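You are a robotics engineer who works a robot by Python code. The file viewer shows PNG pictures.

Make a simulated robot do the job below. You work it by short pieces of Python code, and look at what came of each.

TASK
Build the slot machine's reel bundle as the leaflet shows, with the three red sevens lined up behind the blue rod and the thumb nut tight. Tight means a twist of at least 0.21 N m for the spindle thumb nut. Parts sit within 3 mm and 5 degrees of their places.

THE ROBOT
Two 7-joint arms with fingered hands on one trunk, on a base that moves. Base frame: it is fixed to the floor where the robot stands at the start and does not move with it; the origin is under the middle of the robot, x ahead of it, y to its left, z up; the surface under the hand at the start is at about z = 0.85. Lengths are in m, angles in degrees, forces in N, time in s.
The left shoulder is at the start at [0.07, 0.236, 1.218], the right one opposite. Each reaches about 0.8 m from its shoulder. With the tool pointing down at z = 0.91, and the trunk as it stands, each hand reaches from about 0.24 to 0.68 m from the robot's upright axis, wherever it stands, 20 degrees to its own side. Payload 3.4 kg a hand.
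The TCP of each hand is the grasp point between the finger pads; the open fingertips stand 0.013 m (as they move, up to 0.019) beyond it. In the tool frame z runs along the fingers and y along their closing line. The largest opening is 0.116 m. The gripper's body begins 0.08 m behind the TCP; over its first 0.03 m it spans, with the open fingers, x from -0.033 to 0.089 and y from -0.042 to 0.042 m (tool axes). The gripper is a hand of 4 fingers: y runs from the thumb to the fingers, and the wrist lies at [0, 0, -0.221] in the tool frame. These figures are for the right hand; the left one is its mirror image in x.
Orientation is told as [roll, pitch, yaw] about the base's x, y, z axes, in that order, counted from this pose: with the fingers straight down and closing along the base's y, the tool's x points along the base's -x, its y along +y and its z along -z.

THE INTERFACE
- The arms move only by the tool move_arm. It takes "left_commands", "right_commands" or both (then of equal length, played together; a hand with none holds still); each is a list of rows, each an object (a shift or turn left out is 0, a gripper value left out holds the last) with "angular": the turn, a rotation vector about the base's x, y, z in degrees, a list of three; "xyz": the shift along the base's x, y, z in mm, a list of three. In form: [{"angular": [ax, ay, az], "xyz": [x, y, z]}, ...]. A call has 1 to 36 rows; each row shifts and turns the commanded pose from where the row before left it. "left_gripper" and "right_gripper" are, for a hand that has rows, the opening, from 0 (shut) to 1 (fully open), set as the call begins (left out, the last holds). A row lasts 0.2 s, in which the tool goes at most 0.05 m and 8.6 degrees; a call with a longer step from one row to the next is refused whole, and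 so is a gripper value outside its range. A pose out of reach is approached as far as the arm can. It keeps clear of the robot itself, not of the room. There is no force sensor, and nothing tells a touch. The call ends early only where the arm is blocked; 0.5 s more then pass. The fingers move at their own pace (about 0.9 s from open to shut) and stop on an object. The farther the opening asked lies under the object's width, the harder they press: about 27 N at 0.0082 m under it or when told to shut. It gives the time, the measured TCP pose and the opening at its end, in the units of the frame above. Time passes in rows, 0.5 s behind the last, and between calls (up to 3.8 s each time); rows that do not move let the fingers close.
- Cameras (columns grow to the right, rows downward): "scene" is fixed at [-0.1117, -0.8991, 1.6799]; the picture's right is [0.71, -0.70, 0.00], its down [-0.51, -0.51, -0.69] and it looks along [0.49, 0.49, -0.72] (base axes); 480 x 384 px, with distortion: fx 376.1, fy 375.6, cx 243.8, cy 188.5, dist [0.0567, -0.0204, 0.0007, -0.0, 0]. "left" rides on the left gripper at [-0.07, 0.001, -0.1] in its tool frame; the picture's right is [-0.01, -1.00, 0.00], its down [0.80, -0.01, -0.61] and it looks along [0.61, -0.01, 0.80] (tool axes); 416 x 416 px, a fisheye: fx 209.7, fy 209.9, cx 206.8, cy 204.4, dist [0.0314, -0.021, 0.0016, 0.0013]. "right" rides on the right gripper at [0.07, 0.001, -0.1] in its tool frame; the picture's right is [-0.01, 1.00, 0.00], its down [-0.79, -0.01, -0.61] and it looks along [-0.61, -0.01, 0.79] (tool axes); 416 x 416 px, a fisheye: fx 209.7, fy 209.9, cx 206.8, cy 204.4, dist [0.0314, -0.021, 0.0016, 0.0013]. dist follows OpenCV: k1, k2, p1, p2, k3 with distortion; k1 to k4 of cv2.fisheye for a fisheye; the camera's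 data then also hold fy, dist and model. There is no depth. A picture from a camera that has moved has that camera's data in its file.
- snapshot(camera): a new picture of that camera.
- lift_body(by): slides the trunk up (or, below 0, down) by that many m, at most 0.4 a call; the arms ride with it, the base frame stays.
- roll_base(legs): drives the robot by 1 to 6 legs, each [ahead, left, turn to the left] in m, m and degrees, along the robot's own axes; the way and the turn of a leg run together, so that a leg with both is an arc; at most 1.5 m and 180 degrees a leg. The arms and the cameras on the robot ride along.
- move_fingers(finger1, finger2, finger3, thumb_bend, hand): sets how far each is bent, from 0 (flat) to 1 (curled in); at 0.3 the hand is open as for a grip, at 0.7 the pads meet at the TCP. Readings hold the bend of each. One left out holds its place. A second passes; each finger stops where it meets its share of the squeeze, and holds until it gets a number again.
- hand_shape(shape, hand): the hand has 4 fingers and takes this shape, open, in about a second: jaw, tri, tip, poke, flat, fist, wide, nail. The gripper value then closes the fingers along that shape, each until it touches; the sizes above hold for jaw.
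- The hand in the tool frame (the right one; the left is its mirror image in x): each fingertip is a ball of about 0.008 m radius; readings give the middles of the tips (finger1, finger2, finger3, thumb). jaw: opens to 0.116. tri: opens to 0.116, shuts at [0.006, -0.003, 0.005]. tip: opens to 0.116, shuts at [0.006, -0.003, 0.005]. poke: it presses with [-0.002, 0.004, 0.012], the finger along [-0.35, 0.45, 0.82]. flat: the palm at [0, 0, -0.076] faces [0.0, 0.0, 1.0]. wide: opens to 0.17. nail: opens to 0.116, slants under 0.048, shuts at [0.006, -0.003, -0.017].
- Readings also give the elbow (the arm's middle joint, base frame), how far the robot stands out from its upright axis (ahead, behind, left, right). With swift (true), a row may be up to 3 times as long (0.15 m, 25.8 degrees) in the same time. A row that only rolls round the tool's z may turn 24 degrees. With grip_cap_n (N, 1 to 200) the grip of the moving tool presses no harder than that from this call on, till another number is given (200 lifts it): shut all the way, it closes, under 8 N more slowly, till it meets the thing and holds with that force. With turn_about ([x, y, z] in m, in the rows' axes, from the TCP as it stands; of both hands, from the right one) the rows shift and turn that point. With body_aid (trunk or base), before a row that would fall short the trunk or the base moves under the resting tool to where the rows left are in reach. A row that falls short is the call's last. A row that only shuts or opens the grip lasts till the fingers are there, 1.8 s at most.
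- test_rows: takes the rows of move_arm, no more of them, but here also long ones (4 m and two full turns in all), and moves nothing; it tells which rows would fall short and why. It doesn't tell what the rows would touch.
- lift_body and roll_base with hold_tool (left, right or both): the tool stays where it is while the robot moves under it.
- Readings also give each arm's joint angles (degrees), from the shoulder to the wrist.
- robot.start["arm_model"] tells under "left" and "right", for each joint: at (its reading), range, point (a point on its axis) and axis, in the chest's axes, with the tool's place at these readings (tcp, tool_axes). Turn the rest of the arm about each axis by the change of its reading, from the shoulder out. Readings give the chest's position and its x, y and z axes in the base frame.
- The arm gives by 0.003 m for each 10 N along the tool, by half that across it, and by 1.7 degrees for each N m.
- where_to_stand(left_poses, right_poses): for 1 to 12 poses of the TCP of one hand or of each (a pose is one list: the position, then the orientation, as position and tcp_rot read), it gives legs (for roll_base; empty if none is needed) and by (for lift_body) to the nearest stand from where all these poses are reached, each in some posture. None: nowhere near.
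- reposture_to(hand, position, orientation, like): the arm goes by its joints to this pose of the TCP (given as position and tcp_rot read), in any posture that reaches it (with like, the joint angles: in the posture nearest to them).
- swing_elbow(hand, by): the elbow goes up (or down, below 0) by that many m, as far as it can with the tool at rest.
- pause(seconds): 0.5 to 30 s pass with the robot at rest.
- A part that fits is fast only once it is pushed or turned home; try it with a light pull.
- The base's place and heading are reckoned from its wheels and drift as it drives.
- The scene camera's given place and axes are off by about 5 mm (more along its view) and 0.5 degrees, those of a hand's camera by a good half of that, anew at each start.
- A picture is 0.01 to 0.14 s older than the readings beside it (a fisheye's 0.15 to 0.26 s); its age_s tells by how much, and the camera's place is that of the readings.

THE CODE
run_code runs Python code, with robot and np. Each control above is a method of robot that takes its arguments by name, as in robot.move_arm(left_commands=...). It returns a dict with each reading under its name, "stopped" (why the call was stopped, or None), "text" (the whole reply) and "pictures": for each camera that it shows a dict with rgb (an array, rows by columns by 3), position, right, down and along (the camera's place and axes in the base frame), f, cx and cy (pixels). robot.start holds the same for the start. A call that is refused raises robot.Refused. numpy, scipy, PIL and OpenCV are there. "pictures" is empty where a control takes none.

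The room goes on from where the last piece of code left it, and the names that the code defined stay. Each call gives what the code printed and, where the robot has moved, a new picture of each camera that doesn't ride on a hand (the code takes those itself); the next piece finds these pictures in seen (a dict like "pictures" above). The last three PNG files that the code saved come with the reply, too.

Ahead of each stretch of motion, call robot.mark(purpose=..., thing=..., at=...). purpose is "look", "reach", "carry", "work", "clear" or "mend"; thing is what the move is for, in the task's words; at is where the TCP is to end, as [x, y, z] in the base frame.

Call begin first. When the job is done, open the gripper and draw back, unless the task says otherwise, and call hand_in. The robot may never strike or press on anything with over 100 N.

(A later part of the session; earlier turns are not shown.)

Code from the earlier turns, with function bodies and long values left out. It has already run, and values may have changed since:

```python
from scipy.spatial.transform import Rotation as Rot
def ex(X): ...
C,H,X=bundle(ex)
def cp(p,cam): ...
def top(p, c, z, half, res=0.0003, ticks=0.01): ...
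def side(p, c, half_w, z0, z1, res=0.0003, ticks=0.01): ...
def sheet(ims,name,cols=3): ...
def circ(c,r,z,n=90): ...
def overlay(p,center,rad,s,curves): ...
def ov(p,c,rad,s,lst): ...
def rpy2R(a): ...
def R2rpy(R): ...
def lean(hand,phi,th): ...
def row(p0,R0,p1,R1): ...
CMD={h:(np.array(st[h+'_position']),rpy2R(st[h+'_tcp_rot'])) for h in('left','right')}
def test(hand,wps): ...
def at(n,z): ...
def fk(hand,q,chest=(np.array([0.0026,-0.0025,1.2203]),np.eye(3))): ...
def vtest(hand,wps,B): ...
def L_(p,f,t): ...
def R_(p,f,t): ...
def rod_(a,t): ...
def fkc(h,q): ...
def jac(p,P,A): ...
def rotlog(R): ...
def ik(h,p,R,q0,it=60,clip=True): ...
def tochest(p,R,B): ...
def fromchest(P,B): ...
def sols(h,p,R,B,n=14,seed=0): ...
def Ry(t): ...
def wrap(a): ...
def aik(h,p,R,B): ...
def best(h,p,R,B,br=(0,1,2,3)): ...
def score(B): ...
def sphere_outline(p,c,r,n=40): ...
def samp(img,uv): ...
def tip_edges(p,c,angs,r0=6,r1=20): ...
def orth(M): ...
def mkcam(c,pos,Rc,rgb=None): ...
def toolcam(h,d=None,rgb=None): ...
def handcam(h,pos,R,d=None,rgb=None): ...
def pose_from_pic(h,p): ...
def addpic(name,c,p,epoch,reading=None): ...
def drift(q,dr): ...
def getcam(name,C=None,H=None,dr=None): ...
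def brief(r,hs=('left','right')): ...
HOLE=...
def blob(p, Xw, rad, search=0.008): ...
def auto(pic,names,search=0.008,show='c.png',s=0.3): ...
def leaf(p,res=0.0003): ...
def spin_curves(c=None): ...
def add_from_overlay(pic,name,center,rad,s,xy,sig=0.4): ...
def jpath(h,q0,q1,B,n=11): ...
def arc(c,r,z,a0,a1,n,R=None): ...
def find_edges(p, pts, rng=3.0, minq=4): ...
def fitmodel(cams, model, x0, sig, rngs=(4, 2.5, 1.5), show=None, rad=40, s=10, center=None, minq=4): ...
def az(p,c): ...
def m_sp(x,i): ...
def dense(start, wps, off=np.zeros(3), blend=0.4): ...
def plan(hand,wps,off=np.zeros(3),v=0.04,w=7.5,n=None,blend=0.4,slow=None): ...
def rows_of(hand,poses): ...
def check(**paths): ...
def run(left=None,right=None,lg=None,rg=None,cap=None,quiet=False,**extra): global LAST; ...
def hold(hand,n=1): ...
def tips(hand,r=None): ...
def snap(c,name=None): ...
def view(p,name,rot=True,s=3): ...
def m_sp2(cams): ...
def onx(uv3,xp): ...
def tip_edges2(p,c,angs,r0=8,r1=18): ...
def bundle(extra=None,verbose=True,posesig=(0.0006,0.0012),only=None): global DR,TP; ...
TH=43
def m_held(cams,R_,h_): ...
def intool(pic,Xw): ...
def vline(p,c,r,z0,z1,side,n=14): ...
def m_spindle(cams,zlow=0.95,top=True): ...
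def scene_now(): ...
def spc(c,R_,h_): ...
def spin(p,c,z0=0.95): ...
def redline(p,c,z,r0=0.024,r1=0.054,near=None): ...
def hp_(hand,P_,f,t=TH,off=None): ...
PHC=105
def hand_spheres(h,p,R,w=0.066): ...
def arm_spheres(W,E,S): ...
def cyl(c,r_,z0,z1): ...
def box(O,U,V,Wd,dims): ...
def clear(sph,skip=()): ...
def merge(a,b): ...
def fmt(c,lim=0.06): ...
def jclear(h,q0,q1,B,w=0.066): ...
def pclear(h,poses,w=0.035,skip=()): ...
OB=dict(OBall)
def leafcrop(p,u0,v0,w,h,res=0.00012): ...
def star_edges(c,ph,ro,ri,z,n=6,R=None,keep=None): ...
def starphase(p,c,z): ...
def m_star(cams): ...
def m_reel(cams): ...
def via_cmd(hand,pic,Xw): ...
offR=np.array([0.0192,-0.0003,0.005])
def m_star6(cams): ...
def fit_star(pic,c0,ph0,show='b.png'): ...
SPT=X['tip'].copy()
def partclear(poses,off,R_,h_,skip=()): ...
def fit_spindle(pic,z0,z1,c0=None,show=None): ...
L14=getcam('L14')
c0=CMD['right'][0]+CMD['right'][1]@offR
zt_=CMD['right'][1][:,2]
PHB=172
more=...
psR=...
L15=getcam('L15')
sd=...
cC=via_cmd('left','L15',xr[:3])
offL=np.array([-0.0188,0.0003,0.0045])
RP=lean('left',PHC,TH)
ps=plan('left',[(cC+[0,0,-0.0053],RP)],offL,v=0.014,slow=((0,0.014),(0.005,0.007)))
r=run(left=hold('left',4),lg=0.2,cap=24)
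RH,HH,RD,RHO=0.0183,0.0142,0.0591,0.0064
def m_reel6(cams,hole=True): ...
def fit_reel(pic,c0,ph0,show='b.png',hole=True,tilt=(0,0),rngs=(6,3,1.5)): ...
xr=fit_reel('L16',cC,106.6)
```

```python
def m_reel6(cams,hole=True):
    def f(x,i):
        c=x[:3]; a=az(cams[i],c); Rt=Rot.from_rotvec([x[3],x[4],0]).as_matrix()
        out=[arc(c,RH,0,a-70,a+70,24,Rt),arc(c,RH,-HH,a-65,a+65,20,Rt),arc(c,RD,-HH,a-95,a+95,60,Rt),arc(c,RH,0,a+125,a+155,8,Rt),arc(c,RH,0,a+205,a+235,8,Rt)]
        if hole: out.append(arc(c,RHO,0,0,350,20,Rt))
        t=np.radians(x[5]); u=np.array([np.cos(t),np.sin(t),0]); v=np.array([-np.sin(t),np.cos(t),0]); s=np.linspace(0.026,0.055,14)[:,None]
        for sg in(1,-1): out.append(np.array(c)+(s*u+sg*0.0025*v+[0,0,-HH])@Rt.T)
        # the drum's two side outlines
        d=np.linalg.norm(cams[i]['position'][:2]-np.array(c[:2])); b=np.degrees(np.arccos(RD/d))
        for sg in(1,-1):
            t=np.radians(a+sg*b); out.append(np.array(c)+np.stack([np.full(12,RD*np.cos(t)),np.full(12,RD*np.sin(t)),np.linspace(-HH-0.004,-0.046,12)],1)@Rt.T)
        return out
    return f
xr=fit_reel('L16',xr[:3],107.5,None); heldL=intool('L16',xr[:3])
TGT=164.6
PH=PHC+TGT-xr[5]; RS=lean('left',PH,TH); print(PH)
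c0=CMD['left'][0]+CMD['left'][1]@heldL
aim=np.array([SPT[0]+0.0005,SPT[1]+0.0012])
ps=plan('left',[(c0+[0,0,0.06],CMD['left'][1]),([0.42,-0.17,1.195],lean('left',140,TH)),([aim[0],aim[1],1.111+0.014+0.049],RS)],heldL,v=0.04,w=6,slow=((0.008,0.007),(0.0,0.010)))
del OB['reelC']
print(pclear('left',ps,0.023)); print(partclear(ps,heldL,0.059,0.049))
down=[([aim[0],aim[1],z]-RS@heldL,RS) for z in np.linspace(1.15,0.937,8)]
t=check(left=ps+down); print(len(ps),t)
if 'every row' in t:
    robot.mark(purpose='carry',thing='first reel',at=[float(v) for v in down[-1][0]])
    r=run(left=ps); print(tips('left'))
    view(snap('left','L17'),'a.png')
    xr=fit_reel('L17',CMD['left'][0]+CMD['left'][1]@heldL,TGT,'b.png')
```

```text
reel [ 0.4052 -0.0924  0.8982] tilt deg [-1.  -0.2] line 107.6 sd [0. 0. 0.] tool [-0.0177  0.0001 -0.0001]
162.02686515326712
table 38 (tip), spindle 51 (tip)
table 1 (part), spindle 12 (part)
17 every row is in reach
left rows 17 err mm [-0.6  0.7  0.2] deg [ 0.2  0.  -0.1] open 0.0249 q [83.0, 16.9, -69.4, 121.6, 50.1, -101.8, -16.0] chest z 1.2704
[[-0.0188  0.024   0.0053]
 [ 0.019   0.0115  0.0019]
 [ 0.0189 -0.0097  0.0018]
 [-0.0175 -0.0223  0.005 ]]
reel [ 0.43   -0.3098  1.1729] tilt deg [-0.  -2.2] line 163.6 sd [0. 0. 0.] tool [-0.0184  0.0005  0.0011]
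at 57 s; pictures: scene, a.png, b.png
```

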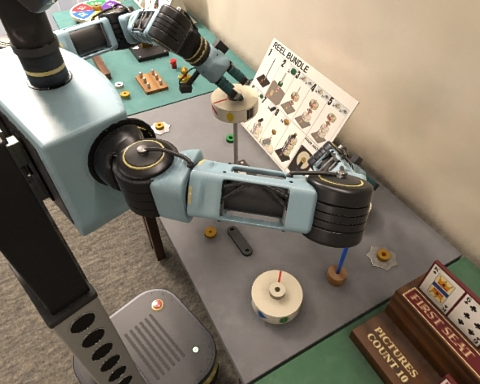

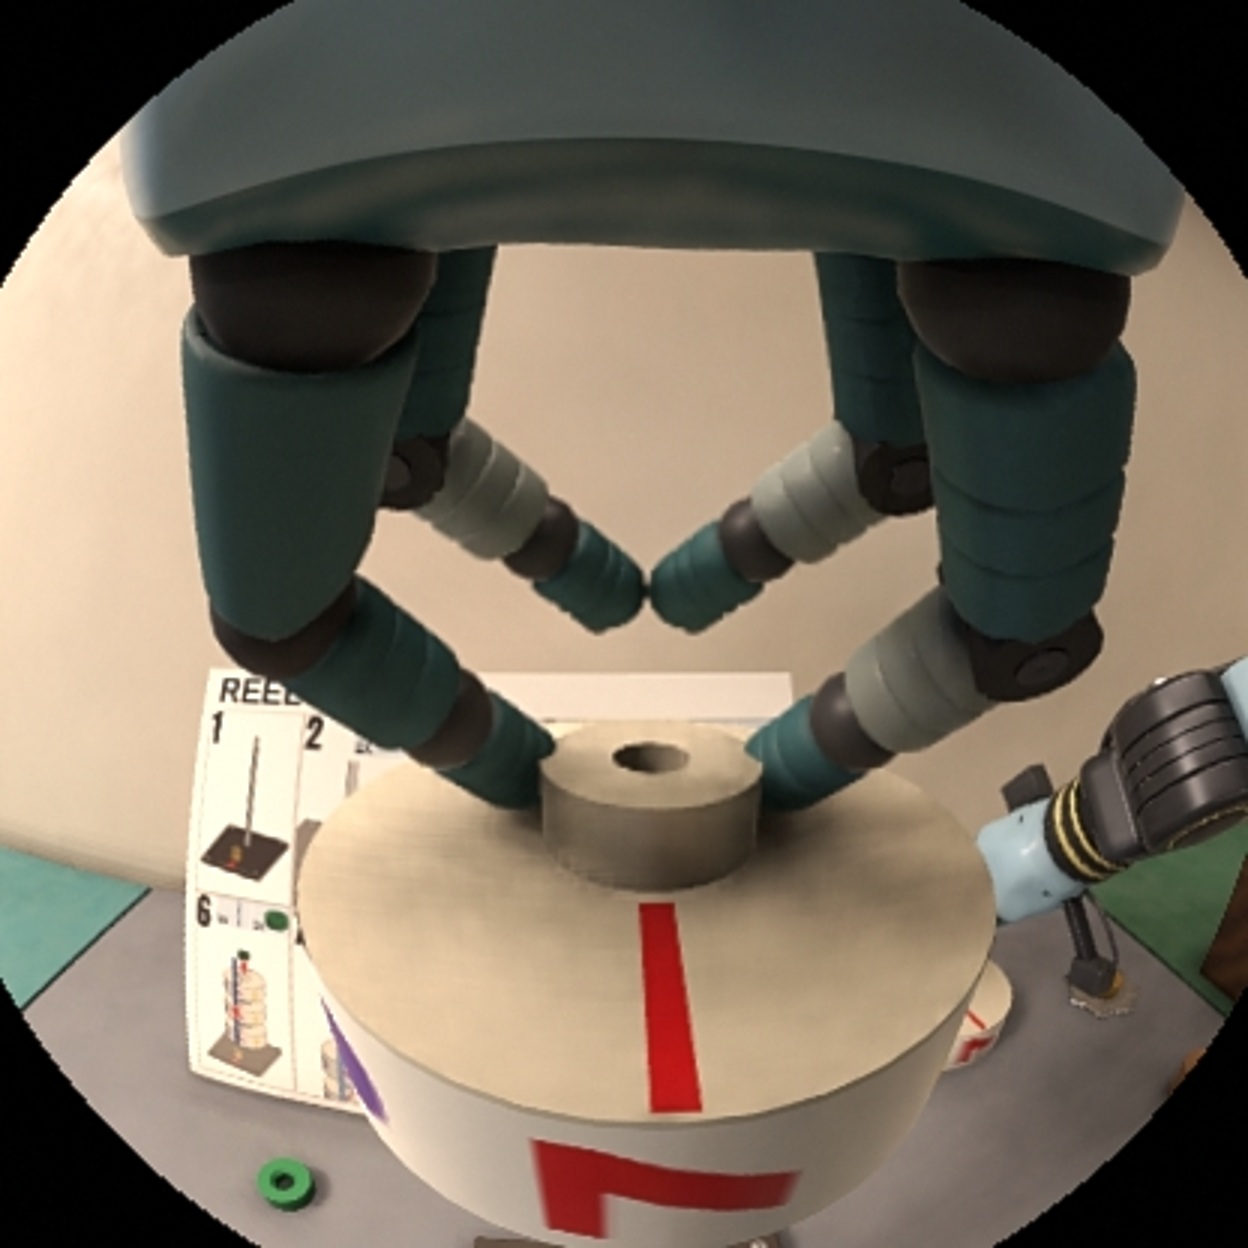

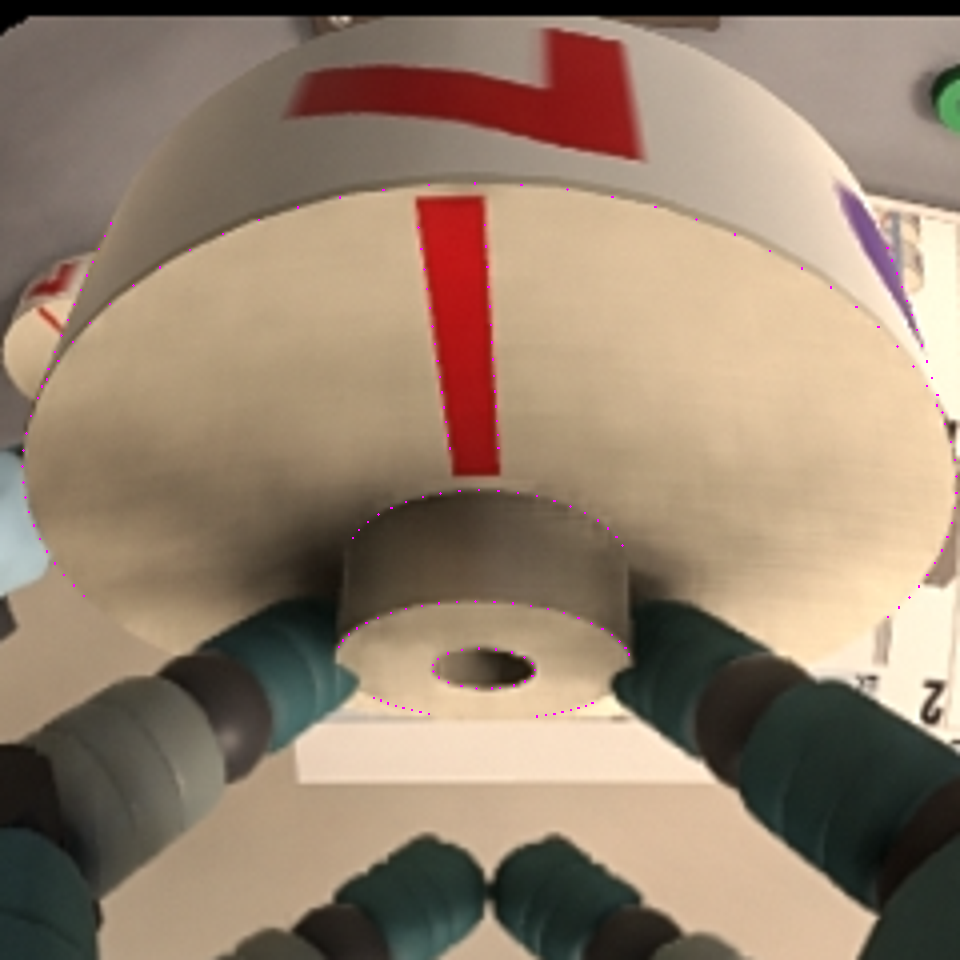

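```python
HOLE['g1']=0.007
def reel_far(cams,tilt,hub=True,sides=True):
    Rt=Rot.from_rotvec([tilt[0],tilt[1],0]).as_matrix()
    def f(x,i):
        c=x[:3]; a=az(cams[i],c)
        out=[arc(c,RD,-HH,a-88,a+88,40,Rt),arc(c,RD,-0.049,a-85,a+85,40,Rt)]
        for sg in(1,-1):
            t=np.radians(a+sg*86); out.append(np.array(c)+np.stack([np.full(10,RD*np.cos(t)),np.full(10,RD*np.sin(t)),np.linspace(-HH-0.002,-0.047,10)],1)@Rt.T)
        return out
    return f
Sx=scene_now()
xf,sd,ims=fitmodel([Sx],reel_far([Sx],xr[3:5]),xr[:3],[.003,.003,.0007],rngs=(2.5,1.5,1.2),rad=40,s=12); print('scene reel',xf,sd)
f=lambda x,i:[vline(Sx,[x[0],x[1]],x[2],0.93,1.03,s_,40) for s_ in(1,-1)]
xsp,sd,ims2=fitmodel([Sx],f,[SPT[0],SPT[1],0.006],[.002,.002,.0005],rngs=(2,1.5),rad=30,s=12); print('scene spindle',xsp,SPT)
sheet(ims+ims2,'a.png',2)
L17=getcam('L17'); Pw,_=blob(L17,X['g1'],0.007); print('g1 seen - known',(Pw-X['g1'])*1000)
Pw5,_=blob(getcam('L5'),X['sFR'],-0.004); print('L5 sFR',(Pw5-X['sFR'])*1000)
xg,sd,ims=fitmodel([L17],lambda x,i:[arc([x[0],x[1],0],0.0172,0.8615,0,355,50)],X['g1'][:2],[.005,.005],rngs=(3,1.5),show='b.png',rad=16,s=16); print('g1 rim',(xg-X['g1'][:2])*1000)
```

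```text
scene reel [ 0.431  -0.3083  1.1721] [0.001  0.0011 0.0011]
scene spindle [ 0.4296 -0.3111  0.0057] [ 0.4294 -0.3109  1.1106]
g1 seen - known [1.2625 0.9431 0.    ]
L5 sFR [0.0029 0.0998 0.    ]
g1 rim [ 1.3031 -0.4167]
at 57 s; pictures: a.png, b.png
```

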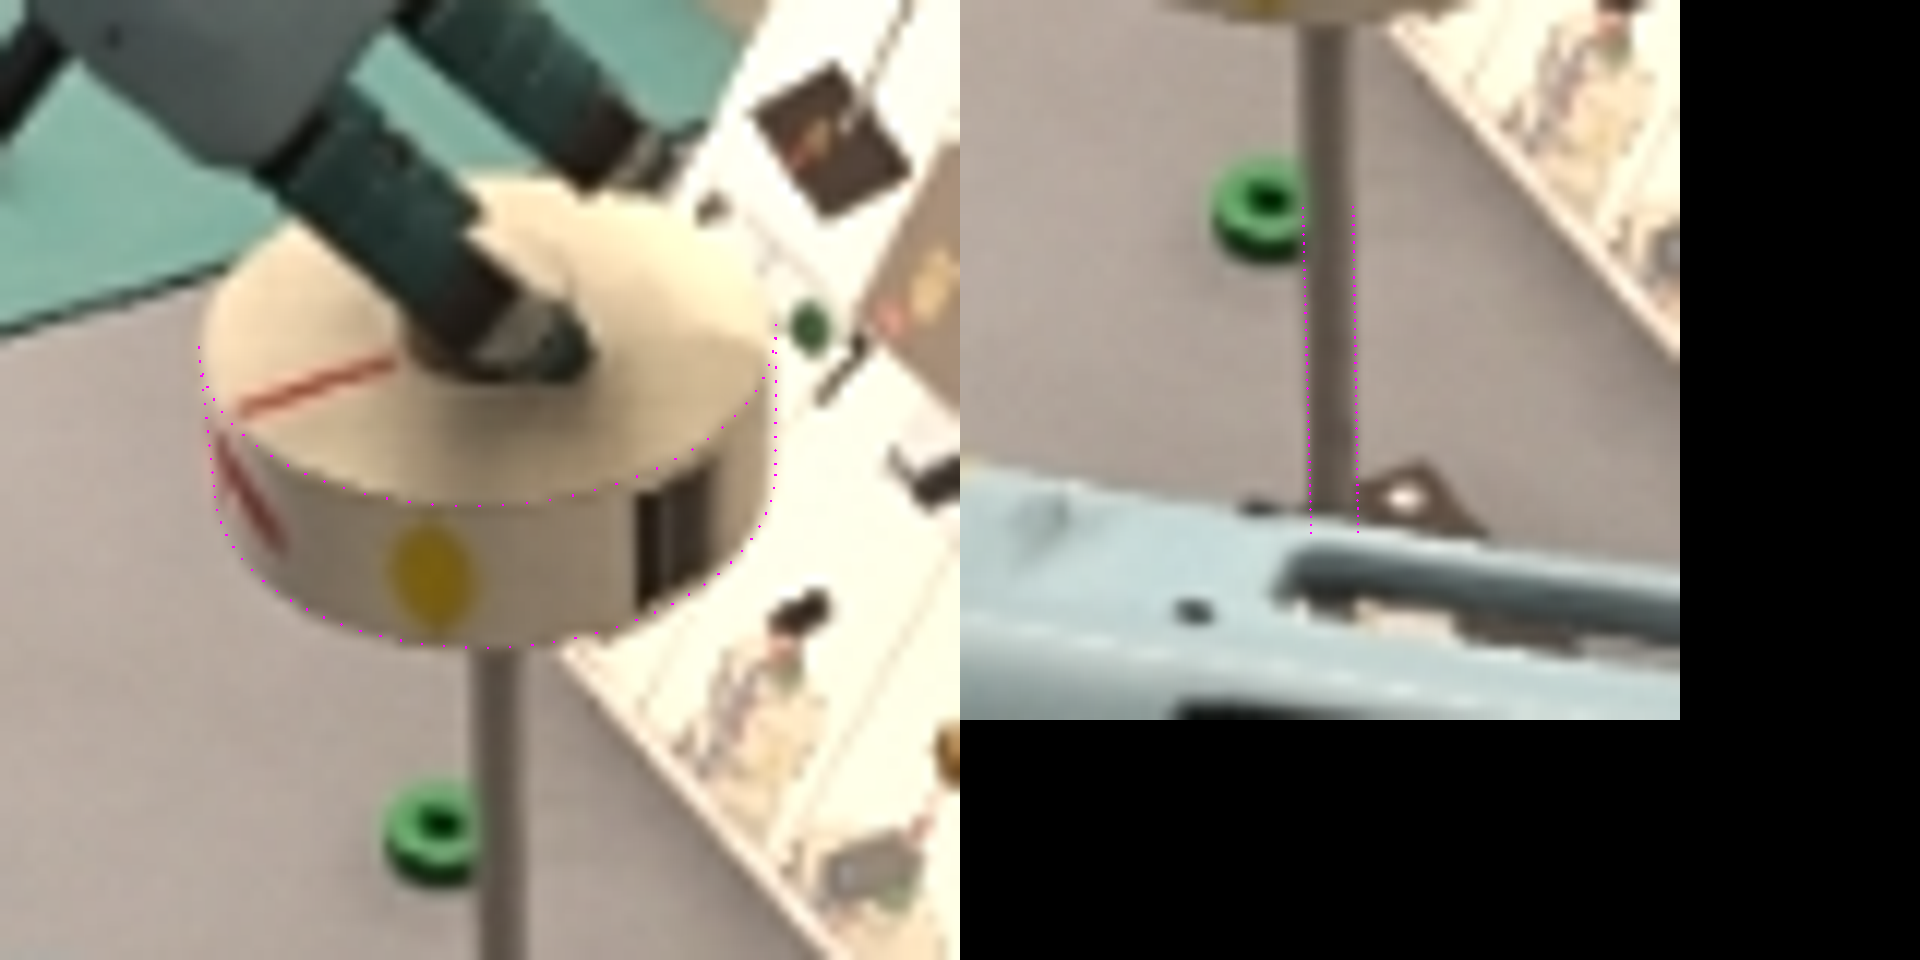

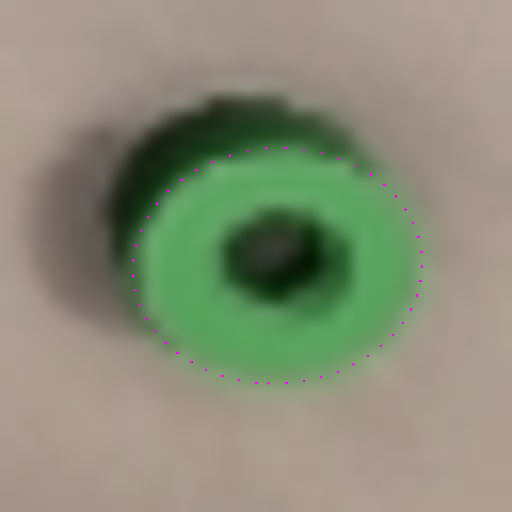

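```python
heldL=intool('L17',xr[:3])
cur=CMD['left'][0]+CMD['left'][1]@heldL; print(cur)
aim=cur[:2]+[0.0003,-0.0011]
RS=Rot.from_euler('z',1.0,degrees=True).as_matrix()@Rot.from_euler('y',1.0,degrees=True).as_matrix()@CMD['left'][1]
ps=plan('left',[([aim[0]-0.0013,aim[1],1.165],RS,0.1),([aim[0]-0.0013,aim[1],1.134],RS,0.1),([aim[0]-0.001,aim[1],1.125],RS)],heldL,v=0.009,w=2,slow=((0,0.008),(0.01,0.004)))
r=run(left=ps); print(tips('left'))
view(snap('left','L18'),'a.png')
xr=fit_reel('L18',CMD['left'][0]+CMD['left'][1]@heldL,TGT,None,tilt=(0,-0.02))
Sx=scene_now()
xf,sd,ims=fitmodel([Sx],reel_far([Sx],xr[3:5]),xr[:3],[.003,.003,.0007],rngs=(2.5,1.5,1.2),rad=40,s=12,show='b.png'); print('scene reel',xf,sd)
```

```text
[ 0.4301 -0.3102  1.1726]
left rows 9 err mm [0.4 0.3 0.2] deg [0.2 0.  0.1] open 0.0234 q [79.1, 18.2, -75.3, 122.8, 44.6, -98.4, -12.8] chest z 1.2707
[[-0.0188  0.024   0.0053]
 [ 0.019   0.0115  0.0019]
 [ 0.019  -0.0102  0.0023]
 [-0.0175 -0.0223  0.005 ]]
reel [ 0.4292 -0.3109  1.1247] tilt deg [-0.1 -2.5] line 164.7 sd [0. 0. 0.] tool [-0.0188  0.0009  0.0011]
scene reel [ 0.43   -0.3099  1.1245] [0.0006 0.0007 0.0007]
at 59 s; pictures: scene, a.png, b.png
```

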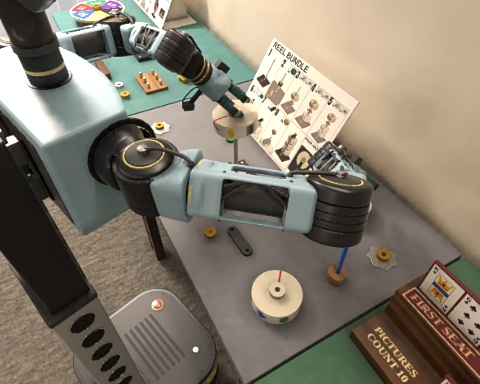

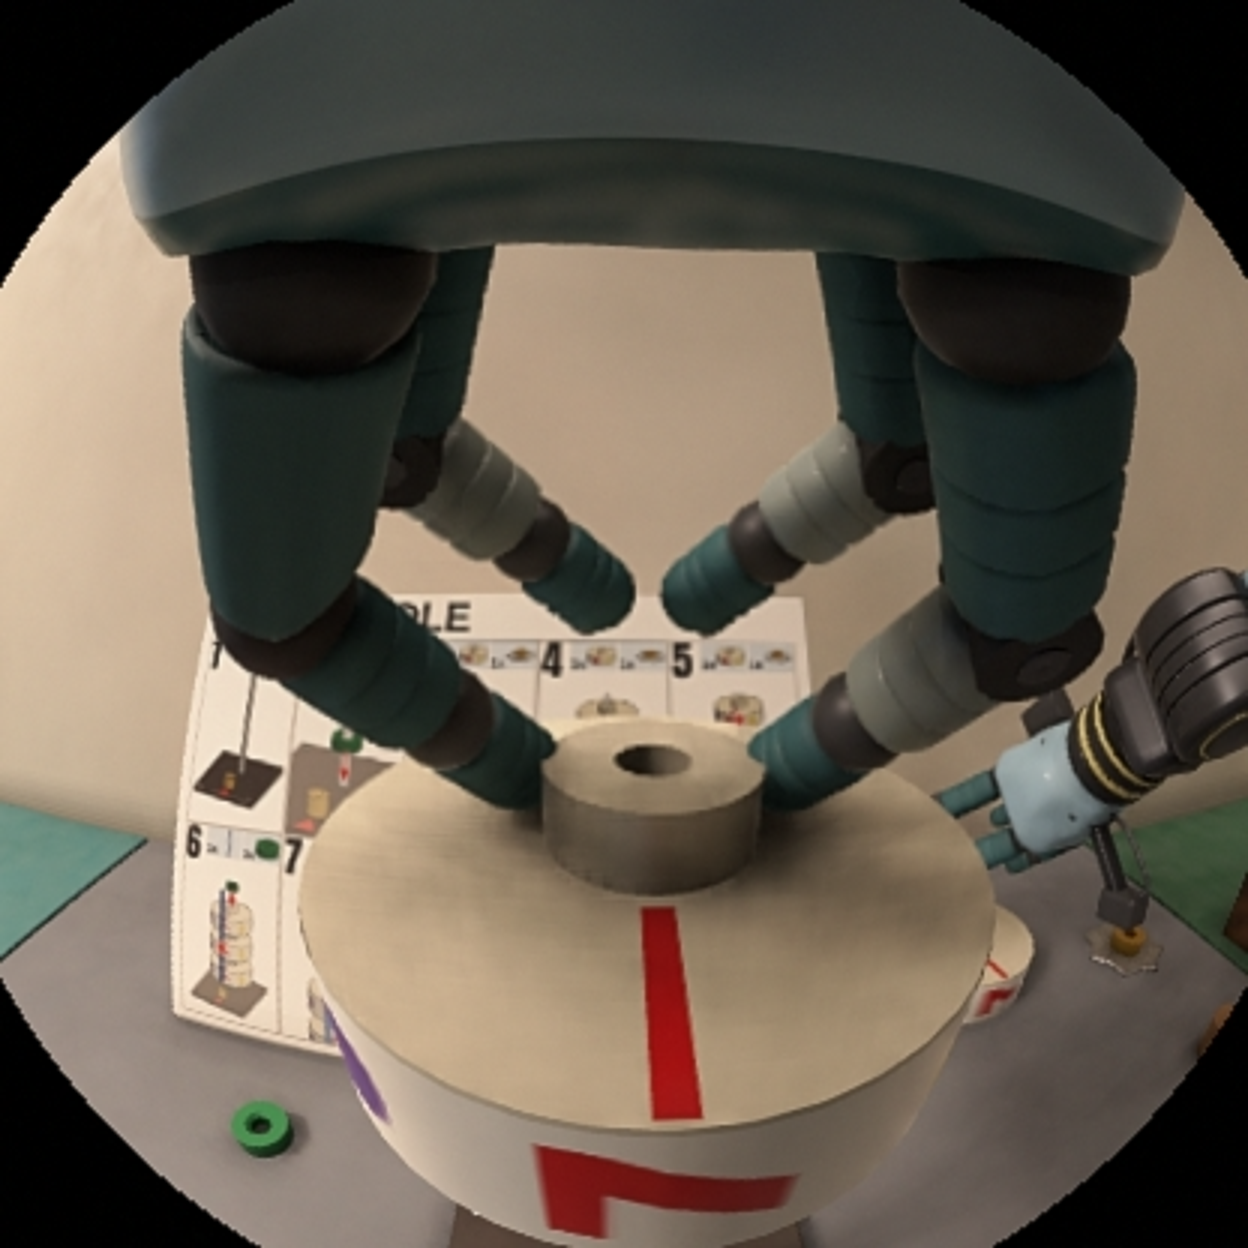

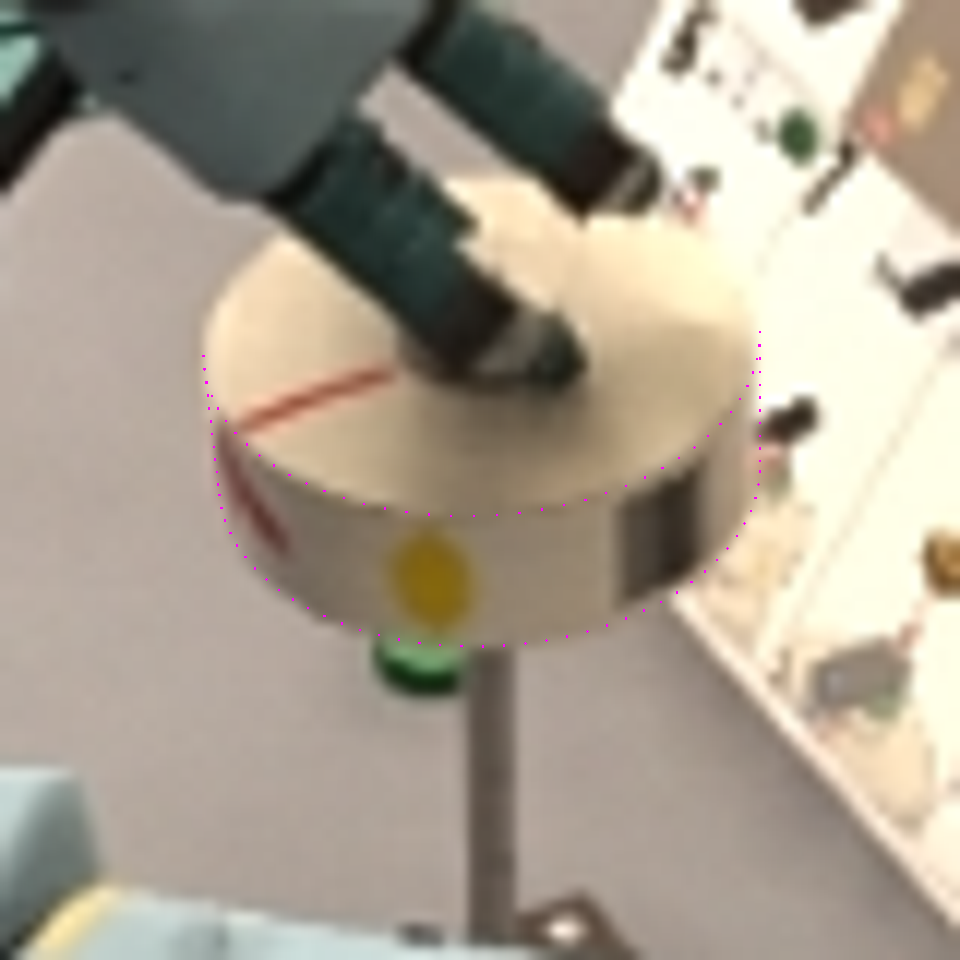

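```python
heldL=intool('L18',xr[:3]); cur=CMD['left'][0]+CMD['left'][1]@heldL; print(cur)
aim=cur[:2]+[0.0018,-0.0001]
RS=Rot.from_euler('y',-1.5,degrees=True).as_matrix()@CMD['left'][1]
ps=plan('left',[([aim[0],aim[1],1.115],RS,0.1),([aim[0],aim[1],1.06],RS)],heldL,v=0.012,w=1,slow=((0.01,0.005),(0.0,0.01)))
r=run(left=ps); print(tips('left'))
view(snap('left','L19'),'a.png')
xr=fit_reel('L19',CMD['left'][0]+CMD['left'][1]@heldL,TGT,None,hole=False)
sx,t=fit_spindle('L19',1.066,1.082); print('lateral',(xr[:2]-sx[:2])@t*1000)
```

```text
[ 0.4289 -0.3115  1.1247]
left rows 9 err mm [1.2 1.7 0.6] deg [0.3 0.1 0.2] open 0.0234 q [73.3, 20.1, -84.0, 122.8, 33.5, -92.5, -10.2] chest z 1.2707
[[-0.0188  0.024   0.0053]
 [ 0.0188  0.01    0.0012]
 [ 0.0189 -0.0099  0.0021]
 [-0.0175 -0.0223  0.005 ]]
reel [ 0.431  -0.3106  1.06  ] tilt deg [ 0.9 -0. ] line 165.1 sd [0. 0. 0.] tool [-0.0191  0.001   0.0005]
L19 spindle [ 0.4297 -0.31    0.006 ] az 161
lateral 0.058553395286890984
at 62 s; pictures: scene, a.png
```

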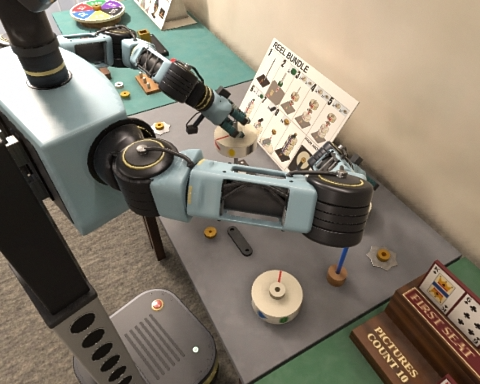

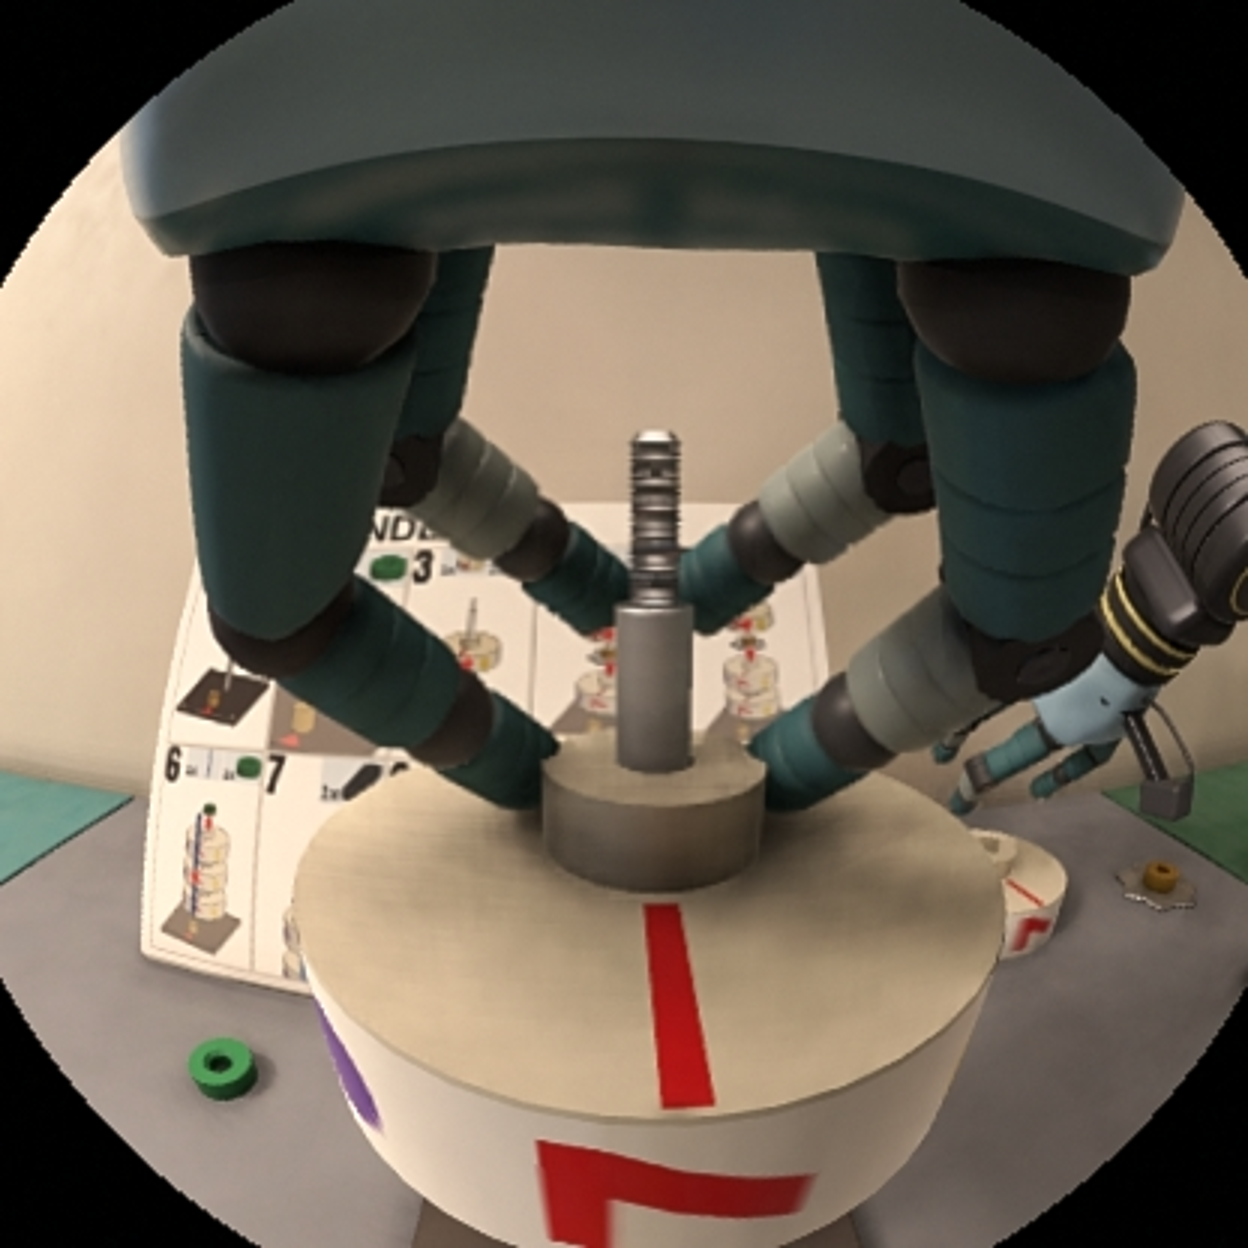

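```python
heldL=intool('L19',xr[:3]); cur=CMD['left'][0]+CMD['left'][1]@heldL
RS=Rot.from_euler('z',-0.4,degrees=True).as_matrix()@CMD['left'][1]
ps=plan('left',[([cur[0],cur[1],0.9368],RS)],heldL,v=0.02,slow=((0,0.012),(0.006,0.005)))
r=run(left=ps); print(tips('left'))
view(snap('left','L20'),'a.png')
xr=fit_reel('L20',CMD['left'][0]+CMD['left'][1]@heldL,TGT,'b.png',hole=False)
```

```text
left rows 10 err mm [0.7 0.1 2.2] deg [0.1 0.1 0.1] open 0.0246 q [63.2, 20.5, -97.0, 114.5, 16.8, -80.2, -5.2] chest z 1.2707
[[-0.0193  0.0229  0.0054]
 [ 0.0192  0.0087  0.0016]
 [ 0.0193 -0.0088  0.0005]
 [-0.0175 -0.0223  0.005 ]]
reel [ 0.4304 -0.3103  0.9381] tilt deg [0.2 0. ] line 163.6 sd [0. 0. 0.] tool [-0.0188  0.0002 -0.0001]
at 64 s; pictures: scene, a.png, b.png
```

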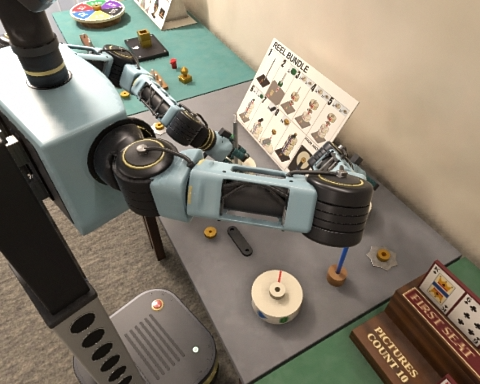

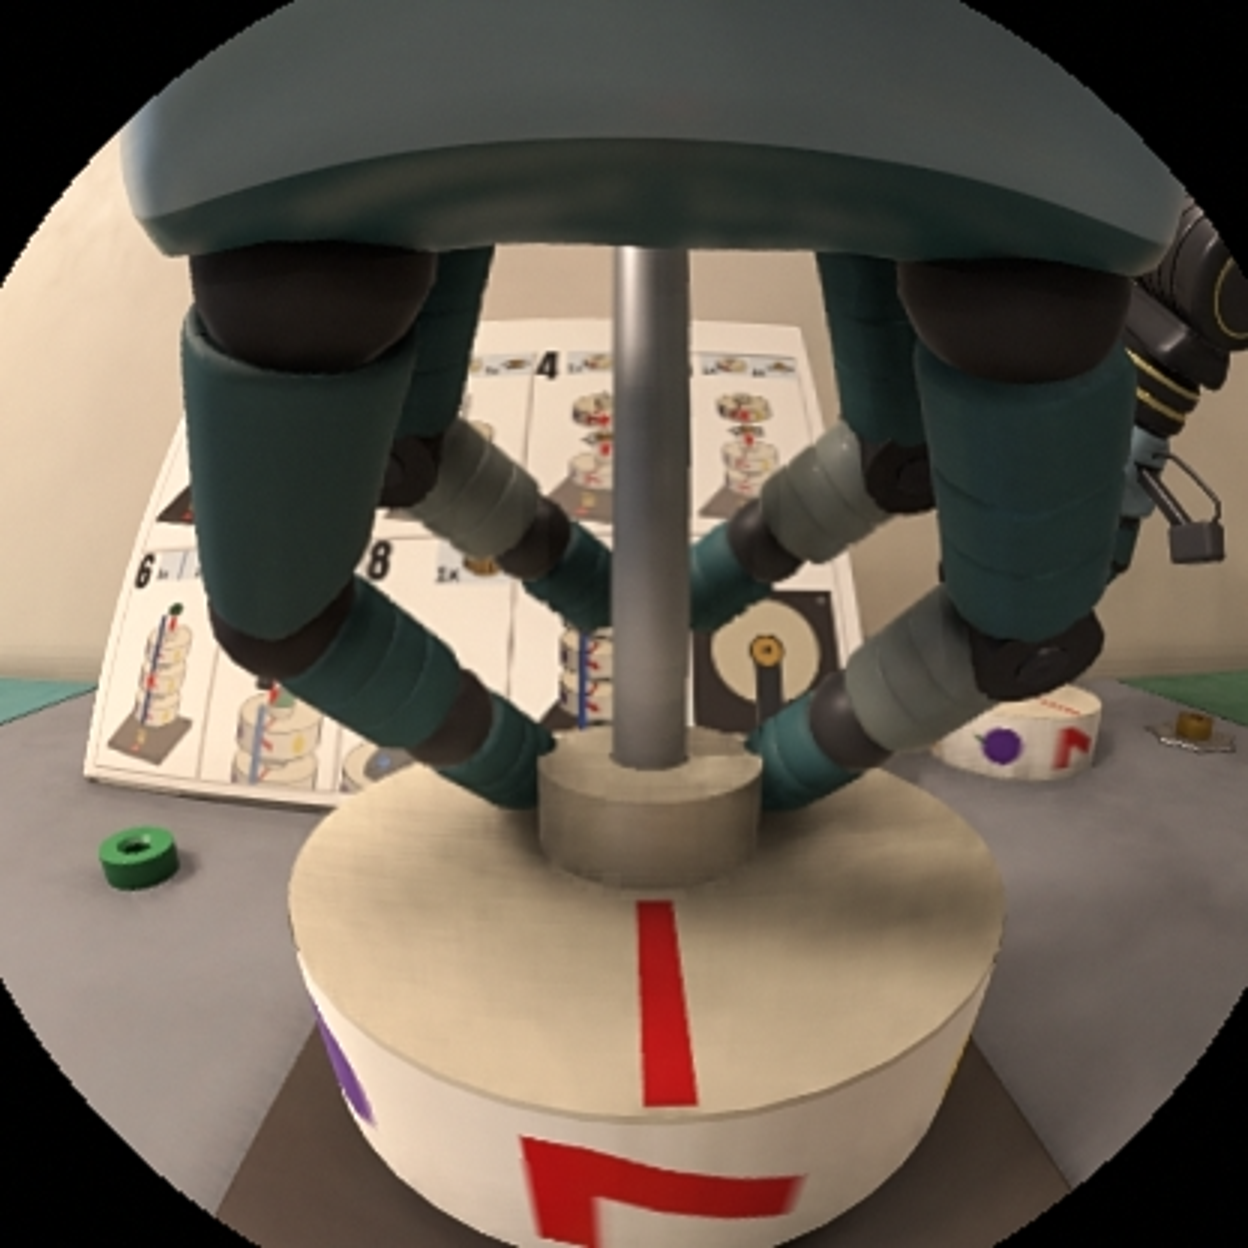

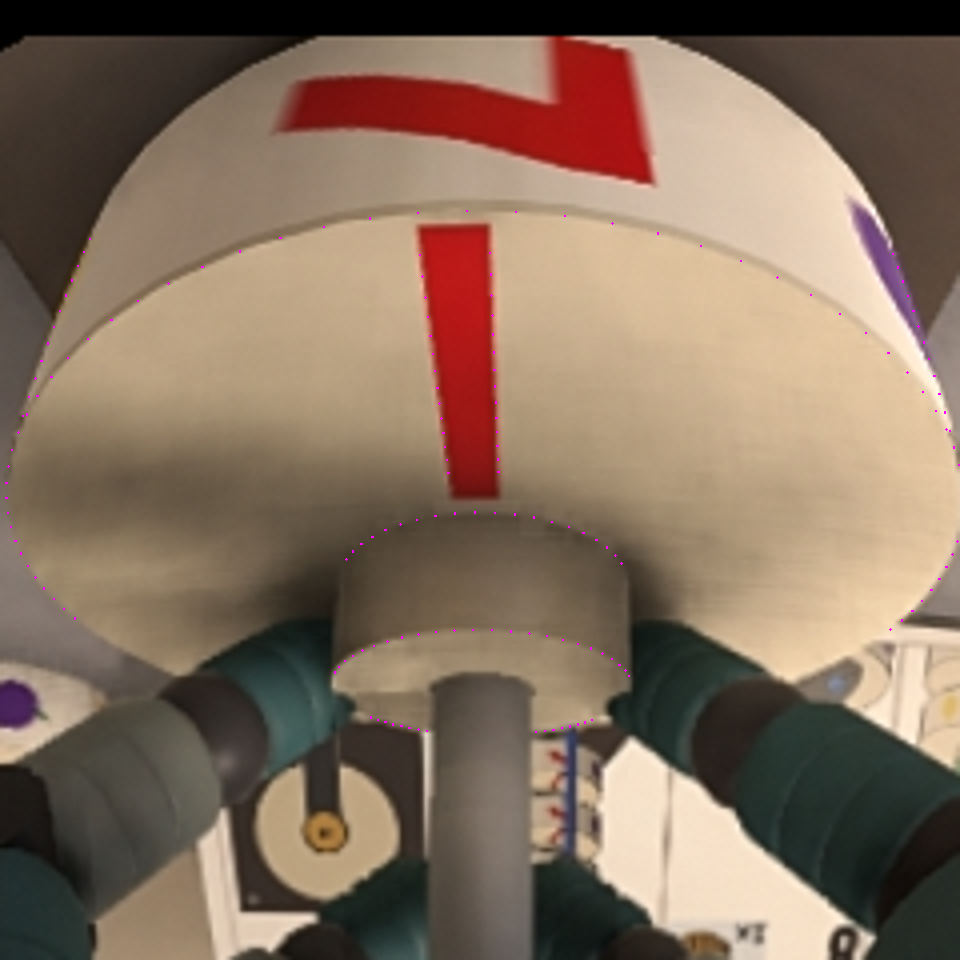

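```python
heldL=intool('L20',xr[:3]); cur=CMD['left'][0]+CMD['left'][1]@heldL
r=run(left=plan('left',[(cur,Rot.from_euler('z',1.0,degrees=True).as_matrix()@CMD['left'][1])],heldL))
robot.mark(purpose='clear',thing='first reel',at=[0.37,-0.29,1.02])
r=run(left=hold('left',3),lg=0.45,cap=200); print(tips('left'))
snap('left','L21'); xr=fit_reel('L21',cur,TGT,None,hole=False)
OB['stack']=cyl(SPT,0.059,0.86,0.924)
c0=CMD['left'][0]+CMD['left'][1]@offL; zt_=CMD['left'][1][:,2]
PH3=172
ps=plan('left',[(c0-zt_*0.105,CMD['left'][1],0.25),([0.37,-0.15,1.0],lean('left',160,TH)),([0.42,0.05,0.95],lean('left',PH3,TH)),(at('star3',0.905),lean('left',PH3,TH))],offL,v=0.045,slow=((0.01,0.015),(0,0.02)))
more=[hp_('left',at('star3',0.86),PH3),hp_('left',at('star3',0.92),PH3),hp_('left',[0.46,-0.15,1.15],150),hp_('left',at('tip',1.14),138),hp_('left',at('tip',0.95),138)]
print(len(ps),pclear('left',ps,0.035)); print(check(left=ps+more))
```

```text
left rows 1 err mm [0.7 0.3 2.3] deg [ 0.1  0.1 -0.2] open 0.0248 q [63.1, 20.4, -96.8, 114.5, 16.7, -80.7, -4.8] chest z 1.2706
left rows 3 err mm [-0.5  0.   0.4] deg [ 0.1  0.1 -0.2] open 0.0514 q [63.0, 20.5, -96.9, 114.5, 16.7, -80.6, -4.7] chest z 1.2706
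[[-0.0187  0.0373  0.0046]
 [ 0.0196  0.031   0.004 ]
 [ 0.0191 -0.032   0.0035]
 [-0.0192 -0.0326  0.0042]]
reel [ 0.4309 -0.3106  0.9384] tilt deg [0.2 0.2] line 163.8 sd [0. 0. 0.] tool [-0.0177  0.0004  0.    ]
14 stack 6 (tip), spindle 19 (tip), table 46 (tip)
left hand would fall short: row 6, 7, 8, 9, 10, 11, 12, 13, 14, 15, 16, 17 (row 6: joint 4 at its end (1 is at the shoulder); short by 0.032 m and 1.0 degrees; another posture of the arm reaches the last pose; with body_aid the robot looks for a place from which the rows are in reach)
left fingertips at the last pose, as now bent (base frame): [[0.405, -0.337, 0.95], [0.429, -0.352, 0.976], [0.471, -0.305, 0.976], [0.451, -0.285, 0.95]]
at 67 s; pictures: scene
```

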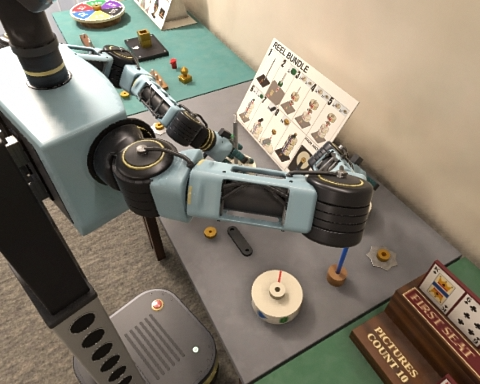

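```python
ps=plan('left',[(c0-zt_*0.10,CMD['left'][1],0.25),([0.40,-0.19,0.99],lean('left',150,TH)),([0.465,-0.05,0.945],lean('left',160,TH)),(at('star3',0.90),lean('left',PH3,TH))],offL,v=0.045,slow=((0.01,0.015),(0,0.02)))
more=[hp_('left',at('star3',0.86),PH3),hp_('left',at('star3',0.90),PH3),hp_('left',[0.50,-0.05,1.0],160),hp_('left',[0.48,-0.19,1.16],145),hp_('left',at('tip',1.14),138),hp_('left',at('tip',0.95),138)]
print(len(ps),pclear('left',ps,0.035)); t=check(left=ps+more); print(t)
if 'every row' in t:
    robot.mark(purpose='reach',thing='second star wheel',at=[0.436,0.078,0.877])
    r=run(left=ps); view(snap('left','L22'),'a.png')
    x=fit_star('L22',X['star3'],31.9,'b.png')
```

```text
14 stack 6 (tip), spindle 19 (tip), table 41 (tip)
every row is in reach
left rows 14 err mm [ 0.6 -0.8  0.4] deg [ 0.1 -0.  -0.2] open 0.0511 q [56.5, 92.6, -97.8, 125.4, 12.4, -28.1, -16.8] chest z 1.2689
star [0.4276 0.0784 0.8655] tilt deg [-0.1 -0.3] phase 32.1 sd [0.0001 0.     0.0001] tool [-0.0421  0.0014  0.0303]
at 71 s; pictures: scene, a.png, b.png
```

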